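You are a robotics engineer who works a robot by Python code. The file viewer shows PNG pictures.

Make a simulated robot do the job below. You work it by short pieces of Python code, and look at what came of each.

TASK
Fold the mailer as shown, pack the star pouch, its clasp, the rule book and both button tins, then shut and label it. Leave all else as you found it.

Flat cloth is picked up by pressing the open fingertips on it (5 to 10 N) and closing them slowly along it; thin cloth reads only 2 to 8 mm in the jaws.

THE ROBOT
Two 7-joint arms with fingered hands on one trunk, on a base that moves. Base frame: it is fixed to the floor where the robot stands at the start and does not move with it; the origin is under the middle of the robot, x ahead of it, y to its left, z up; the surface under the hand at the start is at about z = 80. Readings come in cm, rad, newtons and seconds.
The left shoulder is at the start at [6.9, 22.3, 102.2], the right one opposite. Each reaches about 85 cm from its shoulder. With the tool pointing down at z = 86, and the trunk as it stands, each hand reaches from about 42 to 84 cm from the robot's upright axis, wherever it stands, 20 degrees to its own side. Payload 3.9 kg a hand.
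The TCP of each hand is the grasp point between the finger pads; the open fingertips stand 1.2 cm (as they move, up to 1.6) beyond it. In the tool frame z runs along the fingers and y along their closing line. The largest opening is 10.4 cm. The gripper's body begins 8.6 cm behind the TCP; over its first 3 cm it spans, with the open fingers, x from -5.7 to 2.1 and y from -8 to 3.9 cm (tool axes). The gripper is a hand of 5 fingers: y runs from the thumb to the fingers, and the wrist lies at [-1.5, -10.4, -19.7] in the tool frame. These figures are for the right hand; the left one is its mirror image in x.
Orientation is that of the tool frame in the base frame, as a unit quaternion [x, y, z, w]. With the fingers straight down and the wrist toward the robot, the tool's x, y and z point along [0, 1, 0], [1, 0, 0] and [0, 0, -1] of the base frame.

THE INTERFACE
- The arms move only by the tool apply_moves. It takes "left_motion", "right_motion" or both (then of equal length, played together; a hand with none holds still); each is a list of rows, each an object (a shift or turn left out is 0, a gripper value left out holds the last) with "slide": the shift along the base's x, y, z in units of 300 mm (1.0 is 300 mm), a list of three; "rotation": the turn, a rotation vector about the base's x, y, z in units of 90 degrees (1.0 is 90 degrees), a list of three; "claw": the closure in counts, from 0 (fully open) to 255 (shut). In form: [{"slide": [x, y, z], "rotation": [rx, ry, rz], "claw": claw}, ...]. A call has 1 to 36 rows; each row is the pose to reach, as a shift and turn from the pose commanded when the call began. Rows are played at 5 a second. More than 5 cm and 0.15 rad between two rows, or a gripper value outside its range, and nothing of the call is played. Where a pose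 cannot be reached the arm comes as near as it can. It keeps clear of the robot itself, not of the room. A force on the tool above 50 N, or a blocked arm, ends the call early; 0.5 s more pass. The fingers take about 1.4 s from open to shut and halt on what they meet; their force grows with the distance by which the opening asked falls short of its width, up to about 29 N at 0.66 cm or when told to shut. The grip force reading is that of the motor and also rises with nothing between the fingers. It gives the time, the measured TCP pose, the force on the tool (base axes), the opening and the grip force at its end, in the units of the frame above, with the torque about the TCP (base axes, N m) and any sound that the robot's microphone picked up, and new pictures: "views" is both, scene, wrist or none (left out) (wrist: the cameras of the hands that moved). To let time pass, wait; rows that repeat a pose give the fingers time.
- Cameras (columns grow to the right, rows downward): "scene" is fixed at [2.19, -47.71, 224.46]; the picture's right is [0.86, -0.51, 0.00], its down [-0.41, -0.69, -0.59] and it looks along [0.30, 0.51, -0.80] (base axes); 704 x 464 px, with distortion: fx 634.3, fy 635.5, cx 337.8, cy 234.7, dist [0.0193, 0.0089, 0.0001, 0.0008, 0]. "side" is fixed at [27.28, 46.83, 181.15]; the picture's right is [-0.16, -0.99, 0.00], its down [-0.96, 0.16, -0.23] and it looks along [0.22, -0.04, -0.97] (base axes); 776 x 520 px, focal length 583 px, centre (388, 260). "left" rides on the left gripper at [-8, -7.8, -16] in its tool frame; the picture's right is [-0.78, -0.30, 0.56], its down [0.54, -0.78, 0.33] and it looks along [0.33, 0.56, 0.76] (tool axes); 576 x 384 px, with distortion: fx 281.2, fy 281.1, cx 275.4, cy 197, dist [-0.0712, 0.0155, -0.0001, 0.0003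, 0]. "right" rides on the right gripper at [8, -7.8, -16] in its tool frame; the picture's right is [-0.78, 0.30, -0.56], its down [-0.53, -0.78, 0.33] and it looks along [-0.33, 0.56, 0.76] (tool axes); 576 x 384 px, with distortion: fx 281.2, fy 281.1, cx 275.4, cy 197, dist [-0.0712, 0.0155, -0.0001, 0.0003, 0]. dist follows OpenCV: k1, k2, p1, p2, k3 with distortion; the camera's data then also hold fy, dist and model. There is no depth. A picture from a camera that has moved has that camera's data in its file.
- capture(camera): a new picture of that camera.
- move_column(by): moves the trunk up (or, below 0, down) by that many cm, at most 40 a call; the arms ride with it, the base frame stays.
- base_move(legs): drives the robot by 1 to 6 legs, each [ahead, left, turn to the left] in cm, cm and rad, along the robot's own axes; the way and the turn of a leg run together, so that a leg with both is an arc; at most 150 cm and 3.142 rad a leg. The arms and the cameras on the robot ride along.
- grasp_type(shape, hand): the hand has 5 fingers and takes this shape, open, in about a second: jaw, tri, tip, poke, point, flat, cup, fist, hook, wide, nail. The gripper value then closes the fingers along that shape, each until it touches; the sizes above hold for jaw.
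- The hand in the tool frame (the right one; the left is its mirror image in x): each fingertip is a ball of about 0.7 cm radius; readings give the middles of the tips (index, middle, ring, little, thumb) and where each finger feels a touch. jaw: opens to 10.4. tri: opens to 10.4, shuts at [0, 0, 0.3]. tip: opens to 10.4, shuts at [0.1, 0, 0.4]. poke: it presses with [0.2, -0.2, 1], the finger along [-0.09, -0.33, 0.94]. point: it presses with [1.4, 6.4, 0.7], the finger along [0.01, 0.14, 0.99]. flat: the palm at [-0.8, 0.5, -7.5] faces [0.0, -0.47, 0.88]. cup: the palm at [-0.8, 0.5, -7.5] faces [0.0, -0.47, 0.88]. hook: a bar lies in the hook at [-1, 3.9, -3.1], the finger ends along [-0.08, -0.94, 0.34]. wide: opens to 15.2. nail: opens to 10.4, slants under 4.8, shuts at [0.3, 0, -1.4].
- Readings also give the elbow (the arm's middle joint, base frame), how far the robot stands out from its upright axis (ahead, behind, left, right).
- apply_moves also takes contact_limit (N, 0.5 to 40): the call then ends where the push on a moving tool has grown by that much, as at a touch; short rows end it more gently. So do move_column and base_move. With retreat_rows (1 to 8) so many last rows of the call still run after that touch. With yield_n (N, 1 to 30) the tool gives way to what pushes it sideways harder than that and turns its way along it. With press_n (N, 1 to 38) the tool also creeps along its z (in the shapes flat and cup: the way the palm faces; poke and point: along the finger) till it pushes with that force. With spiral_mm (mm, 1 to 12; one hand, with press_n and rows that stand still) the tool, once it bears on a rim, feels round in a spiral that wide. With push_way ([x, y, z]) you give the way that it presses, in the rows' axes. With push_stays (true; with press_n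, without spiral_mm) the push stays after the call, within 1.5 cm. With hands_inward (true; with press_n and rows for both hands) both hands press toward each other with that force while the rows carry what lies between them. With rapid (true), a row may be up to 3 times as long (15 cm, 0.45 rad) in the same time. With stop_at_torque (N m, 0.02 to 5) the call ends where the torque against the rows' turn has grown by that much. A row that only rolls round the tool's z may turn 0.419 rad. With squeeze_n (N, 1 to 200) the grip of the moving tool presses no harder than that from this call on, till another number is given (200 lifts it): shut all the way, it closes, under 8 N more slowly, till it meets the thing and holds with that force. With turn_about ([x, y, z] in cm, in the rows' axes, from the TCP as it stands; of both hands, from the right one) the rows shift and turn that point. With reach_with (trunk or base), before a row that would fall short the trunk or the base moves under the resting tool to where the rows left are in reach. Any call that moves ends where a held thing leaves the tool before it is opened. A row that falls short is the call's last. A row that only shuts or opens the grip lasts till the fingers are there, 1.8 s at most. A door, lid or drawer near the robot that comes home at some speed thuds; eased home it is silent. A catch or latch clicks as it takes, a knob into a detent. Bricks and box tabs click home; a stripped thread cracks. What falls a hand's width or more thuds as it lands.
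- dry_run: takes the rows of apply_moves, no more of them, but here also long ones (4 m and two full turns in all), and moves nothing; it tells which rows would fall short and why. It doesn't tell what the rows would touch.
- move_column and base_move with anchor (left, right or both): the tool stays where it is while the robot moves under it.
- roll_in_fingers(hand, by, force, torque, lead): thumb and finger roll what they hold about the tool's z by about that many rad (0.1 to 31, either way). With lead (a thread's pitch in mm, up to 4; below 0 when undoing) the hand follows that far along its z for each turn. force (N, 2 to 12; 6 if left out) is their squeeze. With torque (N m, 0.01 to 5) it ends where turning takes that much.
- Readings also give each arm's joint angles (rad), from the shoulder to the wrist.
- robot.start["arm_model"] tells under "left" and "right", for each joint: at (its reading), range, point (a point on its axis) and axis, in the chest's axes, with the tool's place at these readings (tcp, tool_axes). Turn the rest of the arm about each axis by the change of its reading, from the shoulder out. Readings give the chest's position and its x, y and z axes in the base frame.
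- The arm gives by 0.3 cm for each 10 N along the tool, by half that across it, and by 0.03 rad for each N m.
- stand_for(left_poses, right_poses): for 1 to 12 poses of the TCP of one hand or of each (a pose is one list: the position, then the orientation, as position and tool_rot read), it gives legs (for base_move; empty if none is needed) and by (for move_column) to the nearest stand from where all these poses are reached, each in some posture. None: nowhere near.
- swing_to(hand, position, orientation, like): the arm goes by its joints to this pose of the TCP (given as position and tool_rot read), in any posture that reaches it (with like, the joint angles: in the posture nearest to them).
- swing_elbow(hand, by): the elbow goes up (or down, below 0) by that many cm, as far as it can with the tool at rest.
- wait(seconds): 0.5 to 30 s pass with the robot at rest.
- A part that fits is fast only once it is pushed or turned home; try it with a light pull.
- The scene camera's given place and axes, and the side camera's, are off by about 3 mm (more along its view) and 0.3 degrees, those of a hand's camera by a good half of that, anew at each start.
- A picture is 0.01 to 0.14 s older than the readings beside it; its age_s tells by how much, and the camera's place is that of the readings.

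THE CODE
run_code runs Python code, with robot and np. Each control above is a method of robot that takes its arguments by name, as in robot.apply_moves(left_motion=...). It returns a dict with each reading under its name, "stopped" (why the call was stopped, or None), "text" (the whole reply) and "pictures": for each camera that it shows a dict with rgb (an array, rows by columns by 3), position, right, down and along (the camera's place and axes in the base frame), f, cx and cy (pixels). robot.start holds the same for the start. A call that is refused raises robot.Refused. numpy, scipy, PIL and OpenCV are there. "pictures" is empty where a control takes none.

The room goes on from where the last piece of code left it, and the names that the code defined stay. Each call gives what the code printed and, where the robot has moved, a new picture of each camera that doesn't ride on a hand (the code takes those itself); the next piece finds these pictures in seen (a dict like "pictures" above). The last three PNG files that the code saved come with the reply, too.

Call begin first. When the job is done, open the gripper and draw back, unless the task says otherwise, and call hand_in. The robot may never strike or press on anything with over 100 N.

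Request:
begin()

```text
The code runs in /workdir/runs/start0.
time_s: 0.0
left_position: [37.49, 42.97, 98.91]
left_tool_rot: [0.707, 0.707, -0.001, 0.0]
left_contact_force: [-0.6, 0.5, -0.1]
left_wrist_torque: [-0.01, 0.0, -0.01]
left_finger_gap: 10.38
left_gripper_force: 0.0
left_shape: jaw
left_fingertips: [[-0.58, 5.76, 0.25], [1.12, 5.86, 0.37], [2.8, 5.98, -0.02], [4.28, 5.7, -1.97], [0.06, -5.93, 0.12]]
left_joint angles: [0.469, 1.311, 0.602, 2.131, 1.468, -1.871, 0.421]
left_elbow: [10.29, 54.22, 95.67]
right_position: [57.72, 0.79, 98.05]
right_tool_rot: [0.707, 0.707, -0.001, 0.0]
right_contact_force: [0.3, 0.3, -1.1]
right_wrist_torque: [0.01, -0.03, 0.02]
right_finger_gap: 10.37
right_gripper_force: 0.0
right_shape: jaw
right_fingertips: [[0.56, 5.81, 0.23], [-1.06, 5.89, 0.49], [-2.79, 5.9, 0.01], [-4.21, 5.71, -1.88], [-0.06, -5.89, 0.31]]
right_joint angles: [1.602, 0.042, -0.794, 1.532, 0.595, -2.011, 0.904]
right_elbow: [39.1, -22.16, 97.76]
trunk travel left (down, up): [-15.0, 24.1]
robot x, y, heading: [-0.22, 0.03, -0.001]
stands out: [65.3, 43.2, 61.5, 28.9]
chest position: [3.22, 0.22, 103.02]
chest axes: [[0.9782, -0.0005, -0.2075], [0.0, 1.0, -0.0022], [0.2075, 0.0022, 0.9782]]
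at 0 s; pictures: scene, side
```

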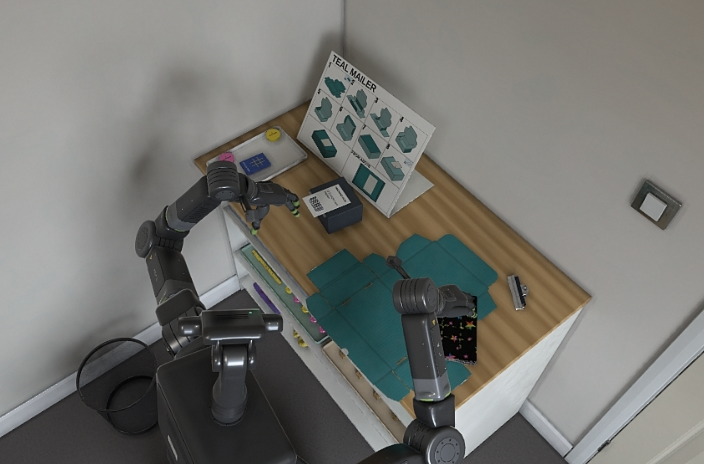

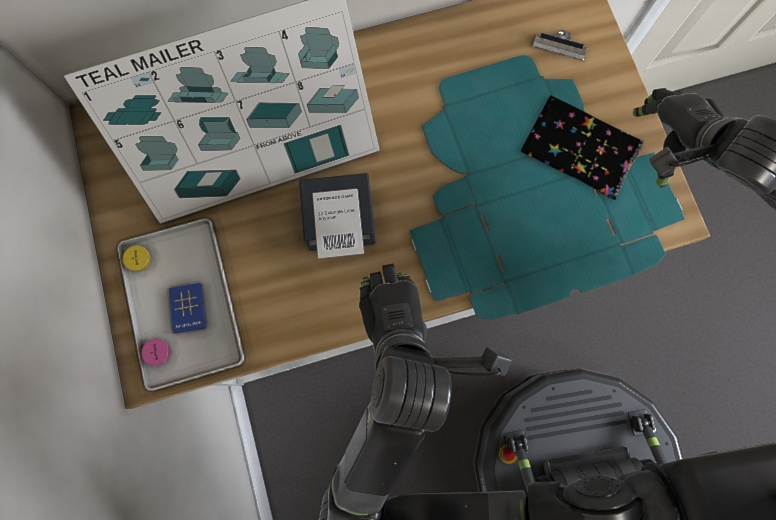

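```python
from PIL import Image
import cv2, json
print(robot.start.keys())
print(robot.start['arm_model'])
for k,v in robot.start['pictures'].items():
    print(k,{a:b for a,b in v.items() if a!='rgb'})
def up(rgb,box=None,s=2,name='a.png'):
    im=Image.fromarray(rgb)
    if box: im=im.crop(box)
    im=im.resize((int(im.width*s),int(im.height*s)),Image.LANCZOS)
    im.save(name)
P=robot.start['pictures']
up(P['side']['rgb'],(50,0,400,240),4,'a.png')
up(P['side']['rgb'],(390,10,730,330),4,'b.png')
up(P['scene']['rgb'],(180,30,620,460),3,'c.png')
```

```text
dict_keys(['stopped', 'text', 'time_s', 'left_position', 'left_tool_rot', 'left_contact_force', 'left_wrist_torque', 'left_finger_gap', 'left_gripper_force', 'left_shape', 'left_fingertips', 'left_joint angles', 'left_elbow', 'right_position', 'right_tool_rot', 'right_contact_force', 'right_wrist_torque', 'right_finger_gap', 'right_gripper_force', 'right_shape', 'right_fingertips', 'right_joint angles', 'right_elbow', 'trunk travel left (down, up)', 'robot x, y, heading', 'stands out', 'chest position', 'chest axes', 'pictures', 'arm_model'])
{'left': {'at': [0.46897, 1.31022, 0.60231, 2.13192, 1.46835, -1.87029, 0.4201], 'range': [[-1.15192, 2.96706], [-0.40143, 2.56563], [-2.56563, 2.56563], [0.03491, 2.51327], [-2.86234, 2.86234], [-2.00713, 2.00713], [-3.00197, 3.00197]], 'point': [[3.8, 15.13, 0.07], [3.8, 22.08, 0.08], [4.95, 31.58, -2.15], [8.59, 54.04, -5.65], [12.69, 52.04, 3.12], [19.88, 43.97, 20.61], [24.03, 43.99, 17.0]], 'axis': [[0.0005, -1.0, -0.0022], [0.8913, -0.0006, 0.4535], [-0.1164, -0.9668, 0.2276], [0.8661, -0.211, -0.4532], [-0.3497, 0.3921, -0.8509], [-0.2668, -0.9123, -0.3108], [-0.7549, -0.0026, 0.6558]], 'slides': [False, False, False, False, False, False, False], 'tcp': [34.2, 42.54, 3.49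], 'tool_axes': [[-0.0007, 1.0, 0.0032], [0.9781, 0.0, 0.2082], [0.2082, 0.0033, -0.9781]]}, 'right': {'at': [1.60169, 0.04224, -0.79412, 1.5324, 0.59551, -2.01097, 0.90426], 'range': [[-1.15192, 2.96706], [-0.40143, 2.56563], [-2.56563, 2.56563], [0.03491, 2.51327], [-2.86234, 2.86234], [-2.00713, 2.00713], [-3.00197, 3.00197]], 'point': [[3.82, -15.58, 0.0], [3.82, -22.53, -0.01], [13.64, -22.94, 0.31], [36.55, -22.48, 2.46], [38.98, -15.76, 9.28], [39.91, -1.18, 23.75], [44.06, -1.17, 20.15]], 'axis': [[0.0005, -1.0, -0.0022], [0.0327, 0.0022, -0.9995], [0.9986, -0.0419, 0.0326], [-0.0526, -0.7019, 0.7103], [0.0452, 0.7089, 0.7038], [0.5161, -0.6198, 0.5912], [0.7546, 0.0024, -0.6562]], 'slides': [False, False, False, False, False, False, False], 'tcp': [54.22, 0.38, 6.63], 'tool_axes': [[-0.0004, 1.0, 0.0031], [0.9782, -0.0002, 0.2077], [0.2077, 0.0031, -0.9782]]}}
scene {'position': array([  2.19, -47.71, 224.46]), 'right': array([ 0.863 , -0.5052,  0.    ]), 'down': array([-0.4065, -0.6944, -0.5938]), 'along': array([ 0.3   ,  0.5124, -0.8046]), 'f': 634.3, 'cx': 337.8, 'cy': 234.7, 'fy': 635.5, 'dist': array([0.0193, 0.0089, 0.0001, 0.0008, 0.    ]), 'model': 'radial', 'age_s': 0.035}
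right {'position': array([ 50.02,   8.91, 114.06]), 'right': array([ 0.2969, -0.7756,  0.557 ]), 'down': array([-0.7775, -0.535 , -0.3305]), 'along': array([ 0.5543, -0.335 , -0.7619]), 'f': 281.2, 'cx': 275.4, 'cy': 197.0, 'fy': 281.1, 'dist': array([-0.0712,  0.0155, -0.0001,  0.0003,  0.    ]), 'model': 'radial', 'age_s': 0.026}
left {'position': array([ 29.88,  34.98, 115.01]), 'right': array([-0.2963, -0.777 , -0.5553]), 'down': array([-0.7768,  0.5344, -0.3332]), 'along': array([ 0.5556,  0.3327, -0.7619]), 'f': 281.2, 'cx': 275.4, 'cy': 197.0, 'fy': 281.1, 'dist': array([-0.0712,  0.0155, -0.0001,  0.0003,  0.    ]), 'model': 'radial', 'age_s': 0.039}
side {'position': array([ 27.28,  46.83, 181.15]), 'right': array([-0.1599, -0.9871,  0.    ]), 'down': array([-0.9614,  0.1558, -0.2269]), 'along': array([ 0.224 , -0.0363, -0.9739]), 'f': 583.1, 'cx': 388.0, 'cy': 260.0, 'age_s': 0.039}
at 0 s; pictures: a.png, b.png, c.png
```

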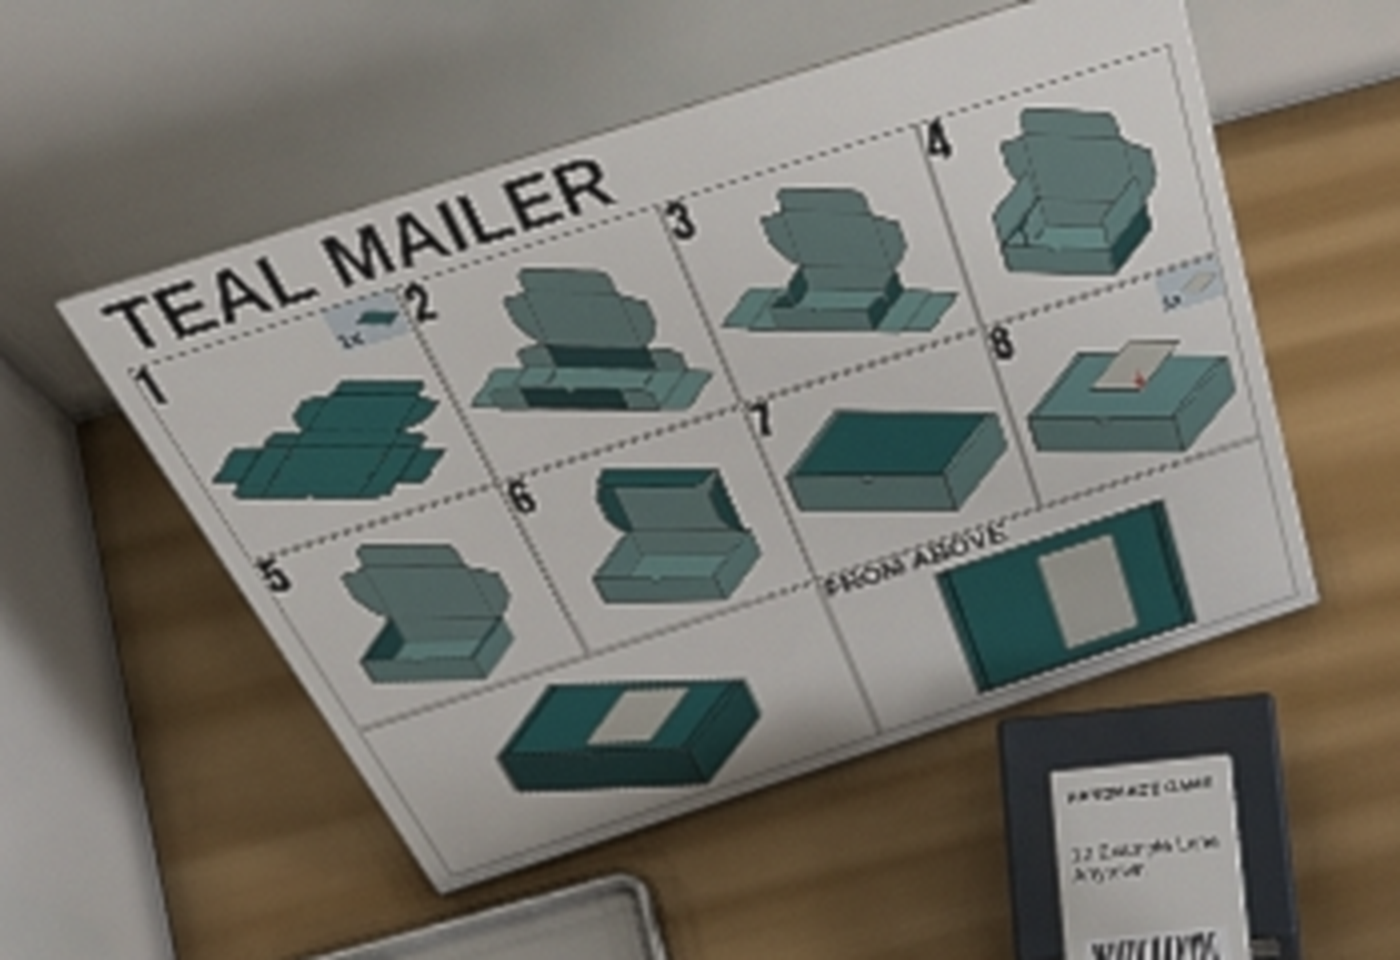

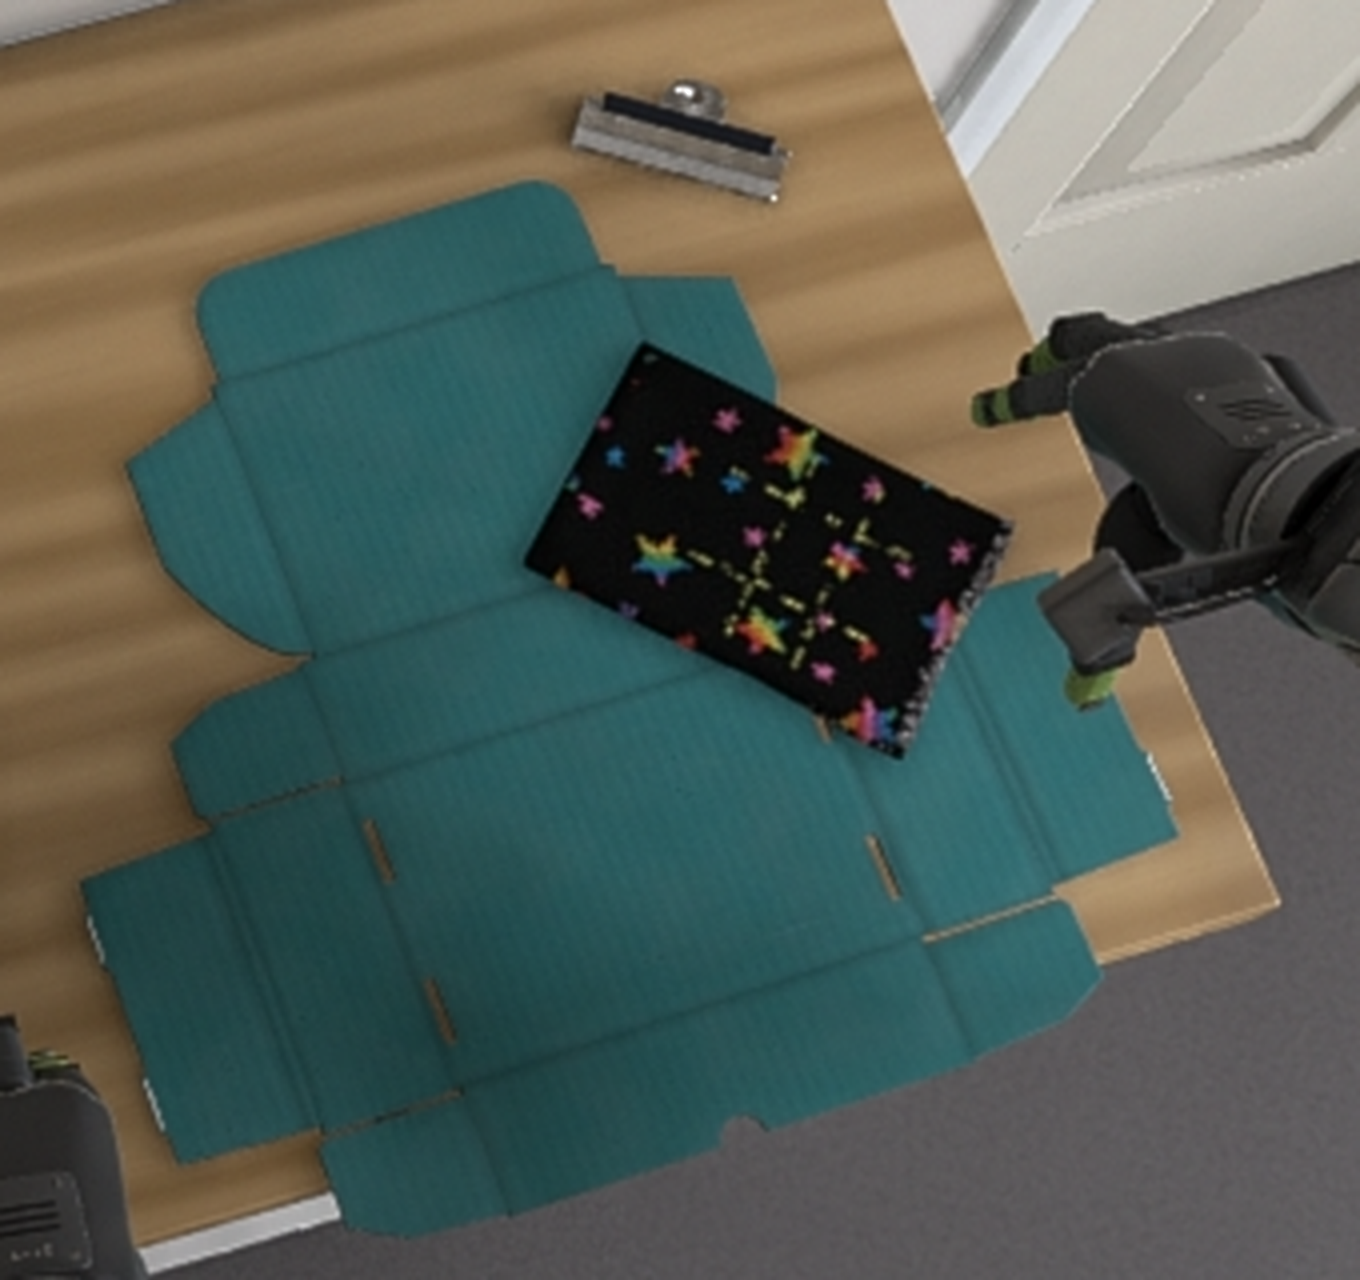

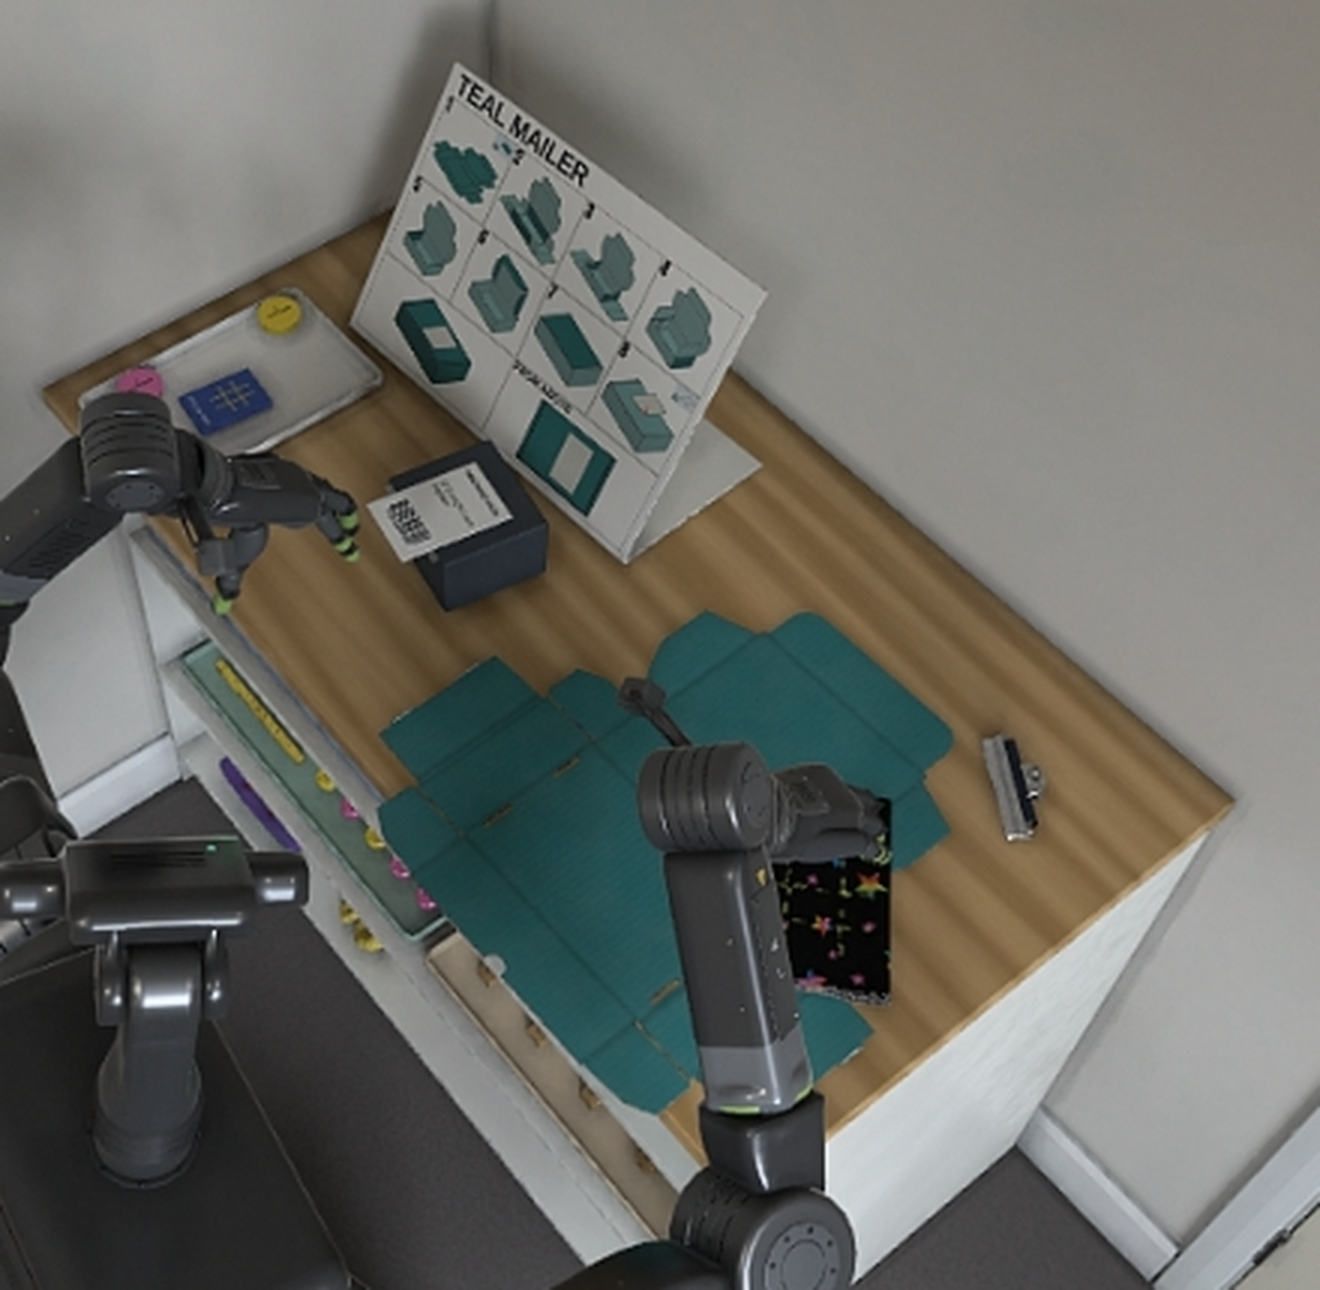

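```python
from scipy.spatial.transform import Rotation as Rot
from PIL import ImageDraw
def K_of(p): return np.array([[p['f'],0,p['cx']],[0,p.get('fy',p['f']),p['cy']],[0,0,1.]])
def D_of(p): return np.array(p.get('dist',np.zeros(5)),float)
def Rc(p): return np.array([p['right'],p['down'],p['along']],float)
def ray(p,u,v):
    q=cv2.undistortPoints(np.array([[[u,v]]],float),K_of(p),D_of(p))[0,0]
    d=Rc(p).T@np.array([q[0],q[1],1.]); return np.array(p['position'],float),d/np.linalg.norm(d)
def px2z(p,u,v,z):
    o,d=ray(p,u,v); return o+d*(z-o[2])/d[2]
def proj(p,X):
    X=np.atleast_2d(np.array(X,float)); c=(X-np.array(p['position']))@Rc(p).T
    zc=np.where(c[:,2]>1e-3,c[:,2],np.nan)
    x=c[:,0]/zc;y=c[:,1]/zc; k=D_of(p); r2=x*x+y*y
    f=1+k[0]*r2+k[1]*r2*r2+k[4]*r2**3
    xd=x*f+2*k[2]*x*y+k[3]*(r2+2*x*x); yd=y*f+k[2]*(r2+2*y*y)+2*k[3]*x*y
    K=K_of(p); return np.stack([K[0,0]*xd+K[0,2],K[1,1]*yd+K[1,2]],1)
def tri(*obs):
    A=np.zeros((3,3));b=np.zeros(3)
    rs=[ray(*o) for o in obs]
    for o,d in rs:
        M=np.eye(3)-np.outer(d,d);A+=M;b+=M@o
    X=np.linalg.solve(A,b)
    return X,[float(np.linalg.norm(np.cross(X-o,d))) for o,d in rs]
def ortho(p,z,xr,yr,s=20,name='a.png',grid=5,gain=1.0):
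    # up = +x, left = +y
    xs=np.arange(xr[1],xr[0],-1/s); ys=np.arange(yr[1],yr[0],-1/s)
    Y,X=np.meshgrid(ys,xs)
    uv=proj(p,np.stack([X.ravel(),Y.ravel(),np.full(X.size,z)],1))
    uv=np.nan_to_num(uv,nan=-10).astype(np.float32)
    im=cv2.remap(p['rgb'],uv[:,0].reshape(X.shape),uv[:,1].reshape(X.shape),cv2.INTER_CUBIC)
    im=np.clip(im.astype(float)*gain,0,255).astype(np.uint8)
    I=Image.fromarray(im); d=ImageDraw.Draw(I,'RGBA')
    if grid:
        for x in np.arange(np.ceil(xr[0]/grid)*grid,xr[1],grid):
            r=(xr[1]-x)*s; d.line([(0,r),(I.width,r)],fill=(255,255,0,70)); d.text((2,r),f'{x:g}',fill=(255,255,0,255))
        for y in np.arange(np.ceil(yr[0]/grid)*grid,yr[1],grid):
            c=(yr[1]-y)*s; d.line([(c,0),(c,I.height)],fill=(255,255,0,70)); d.text((c+2,2),f'{y:g}',fill=(255,255,0,255))
    if name: I.save(name)
    return I
ortho(P['side'],80,(30,100),(-20,45),20,'a.png')
ortho(P['scene'],80,(30,100),(-20,45),20,'b.png')
Image.fromarray(np.vstack([P['left']['rgb'],P['right']['rgb']])).resize((1152,1536),Image.LANCZOS).save('c.png')
```

```text
at 0 s; pictures: a.png, b.png, c.png
```

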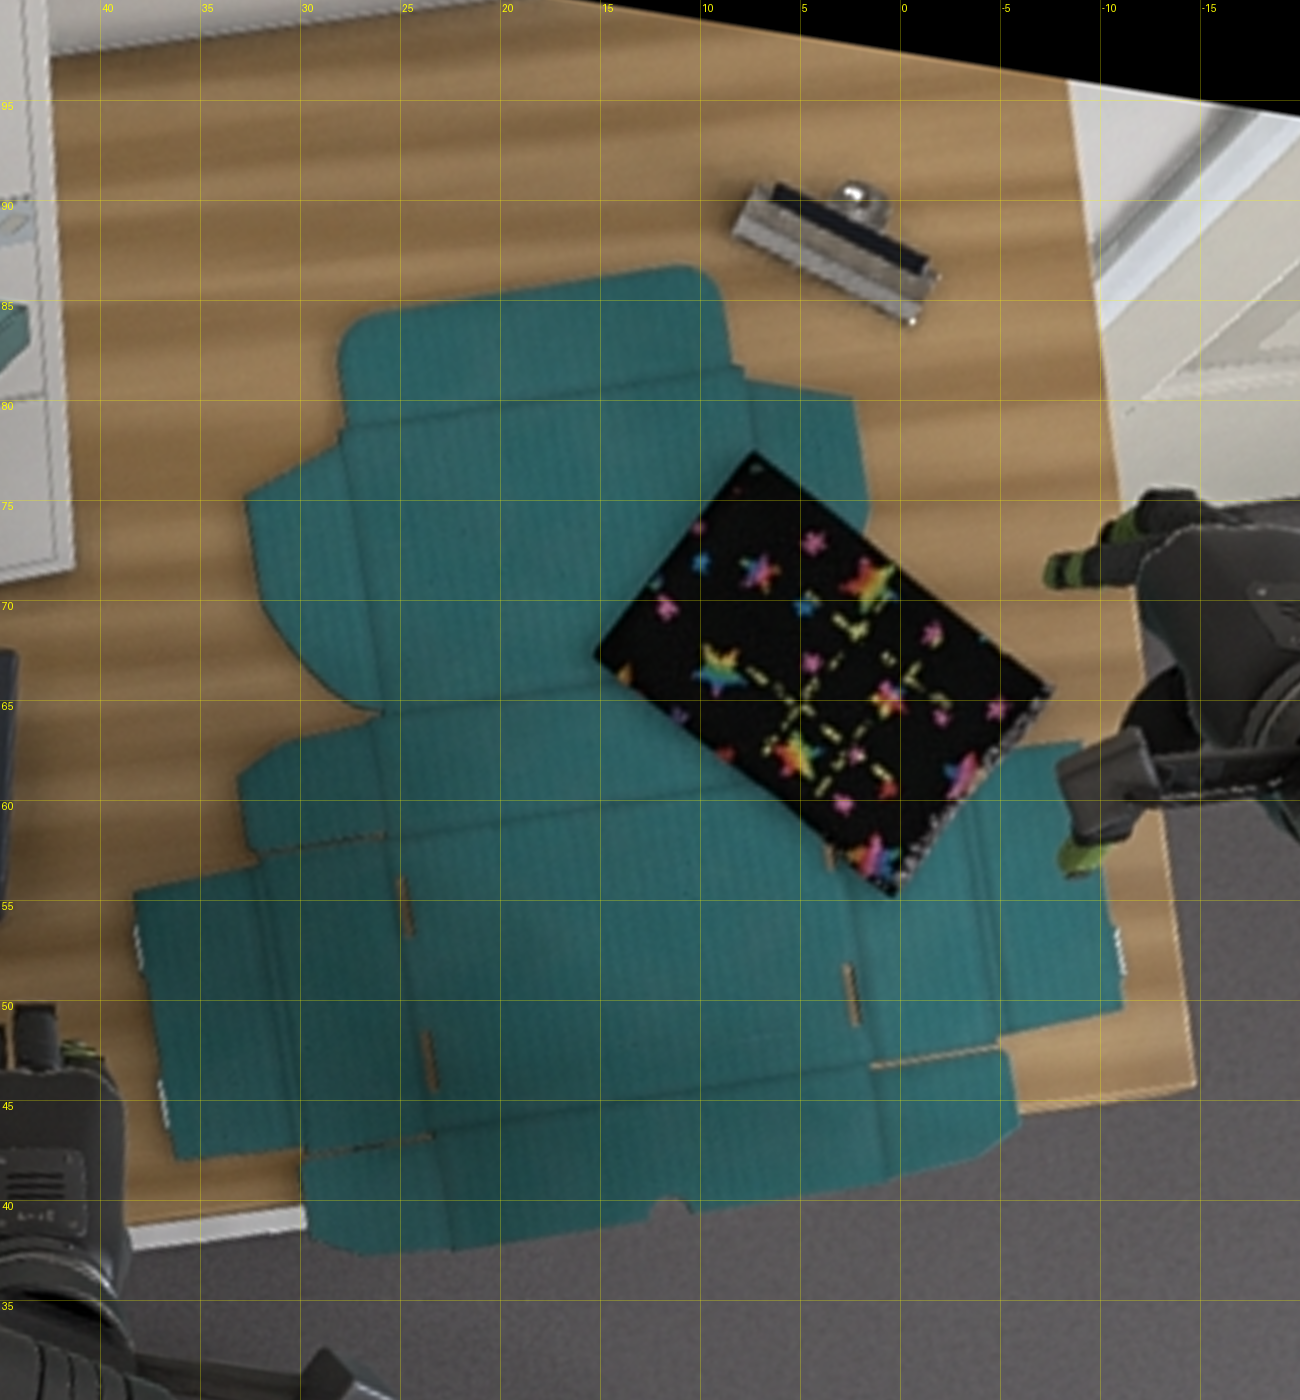

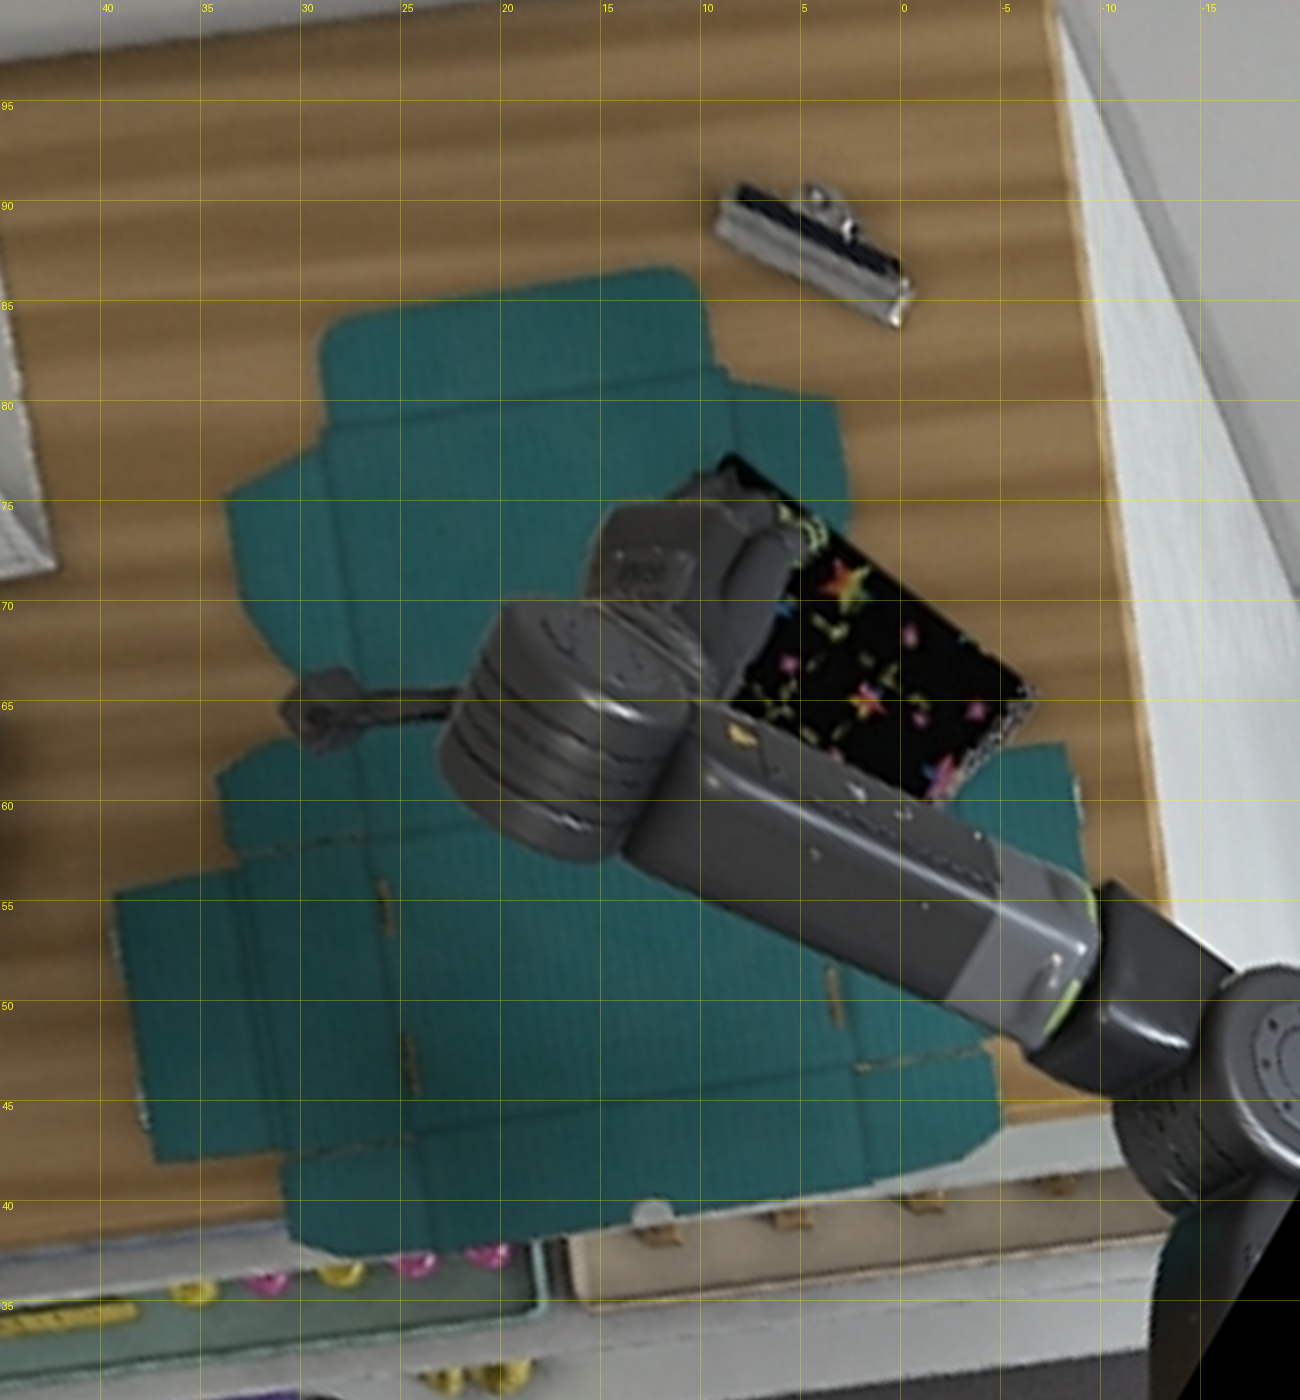

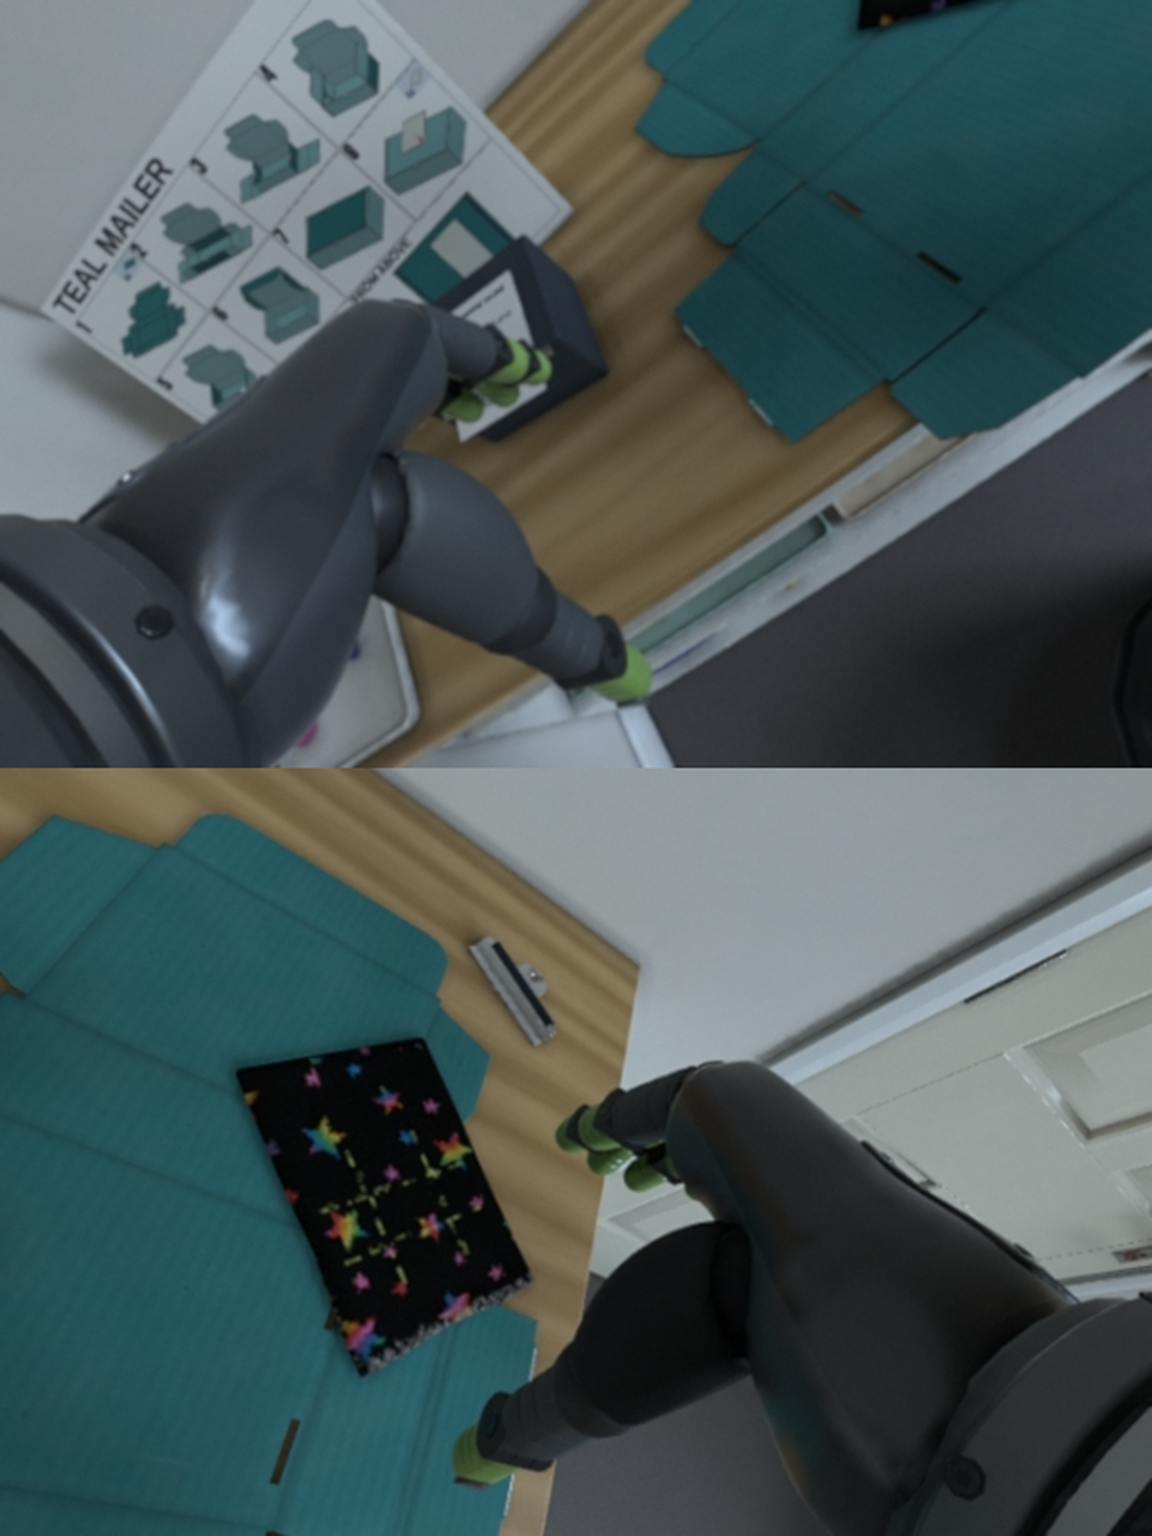

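```python
import time
print(robot.start['text'])
print([m for m in dir(robot) if not m.startswith('_')])
ortho(P['side'],80,(25,100),(35,105),18,'a.png')
ortho(P['scene'],80,(25,100),(35,105),18,'b.png')
```

```text
time_s: 0.0
left_position: [37.49, 42.97, 98.91]
left_tool_rot: [0.707, 0.707, -0.001, 0.0]
left_contact_force: [-0.6, 0.5, -0.1]
left_wrist_torque: [-0.01, 0.0, -0.01]
left_finger_gap: 10.38
left_gripper_force: 0.0
left_shape: jaw
left_fingertips: [[-0.58, 5.76, 0.25], [1.12, 5.86, 0.37], [2.8, 5.98, -0.02], [4.28, 5.7, -1.97], [0.06, -5.93, 0.12]]
left_joint angles: [0.469, 1.311, 0.602, 2.131, 1.468, -1.871, 0.421]
left_elbow: [10.29, 54.22, 95.67]
right_position: [57.72, 0.79, 98.05]
right_tool_rot: [0.707, 0.707, -0.001, 0.0]
right_contact_force: [0.3, 0.3, -1.1]
right_wrist_torque: [0.01, -0.03, 0.02]
right_finger_gap: 10.37
right_gripper_force: 0.0
right_shape: jaw
right_fingertips: [[0.56, 5.81, 0.23], [-1.06, 5.89, 0.49], [-2.79, 5.9, 0.01], [-4.21, 5.71, -1.88], [-0.06, -5.89, 0.31]]
right_joint angles: [1.602, 0.042, -0.794, 1.532, 0.595, -2.011, 0.904]
right_elbow: [39.1, -22.16, 97.76]
trunk travel left (down, up): [-15.0, 24.1]
robot x, y, heading: [-0.22, 0.03, -0.001]
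stands out: [65.3, 43.2, 61.5, 28.9]
chest position: [3.22, 0.22, 103.02]
chest axes: [[0.9782, -0.0005, -0.2075], [0.0, 1.0, -0.0022], [0.2075, 0.0022, 0.9782]]
['Refused', 'start']
at 0 s; pictures: a.png, b.png
```

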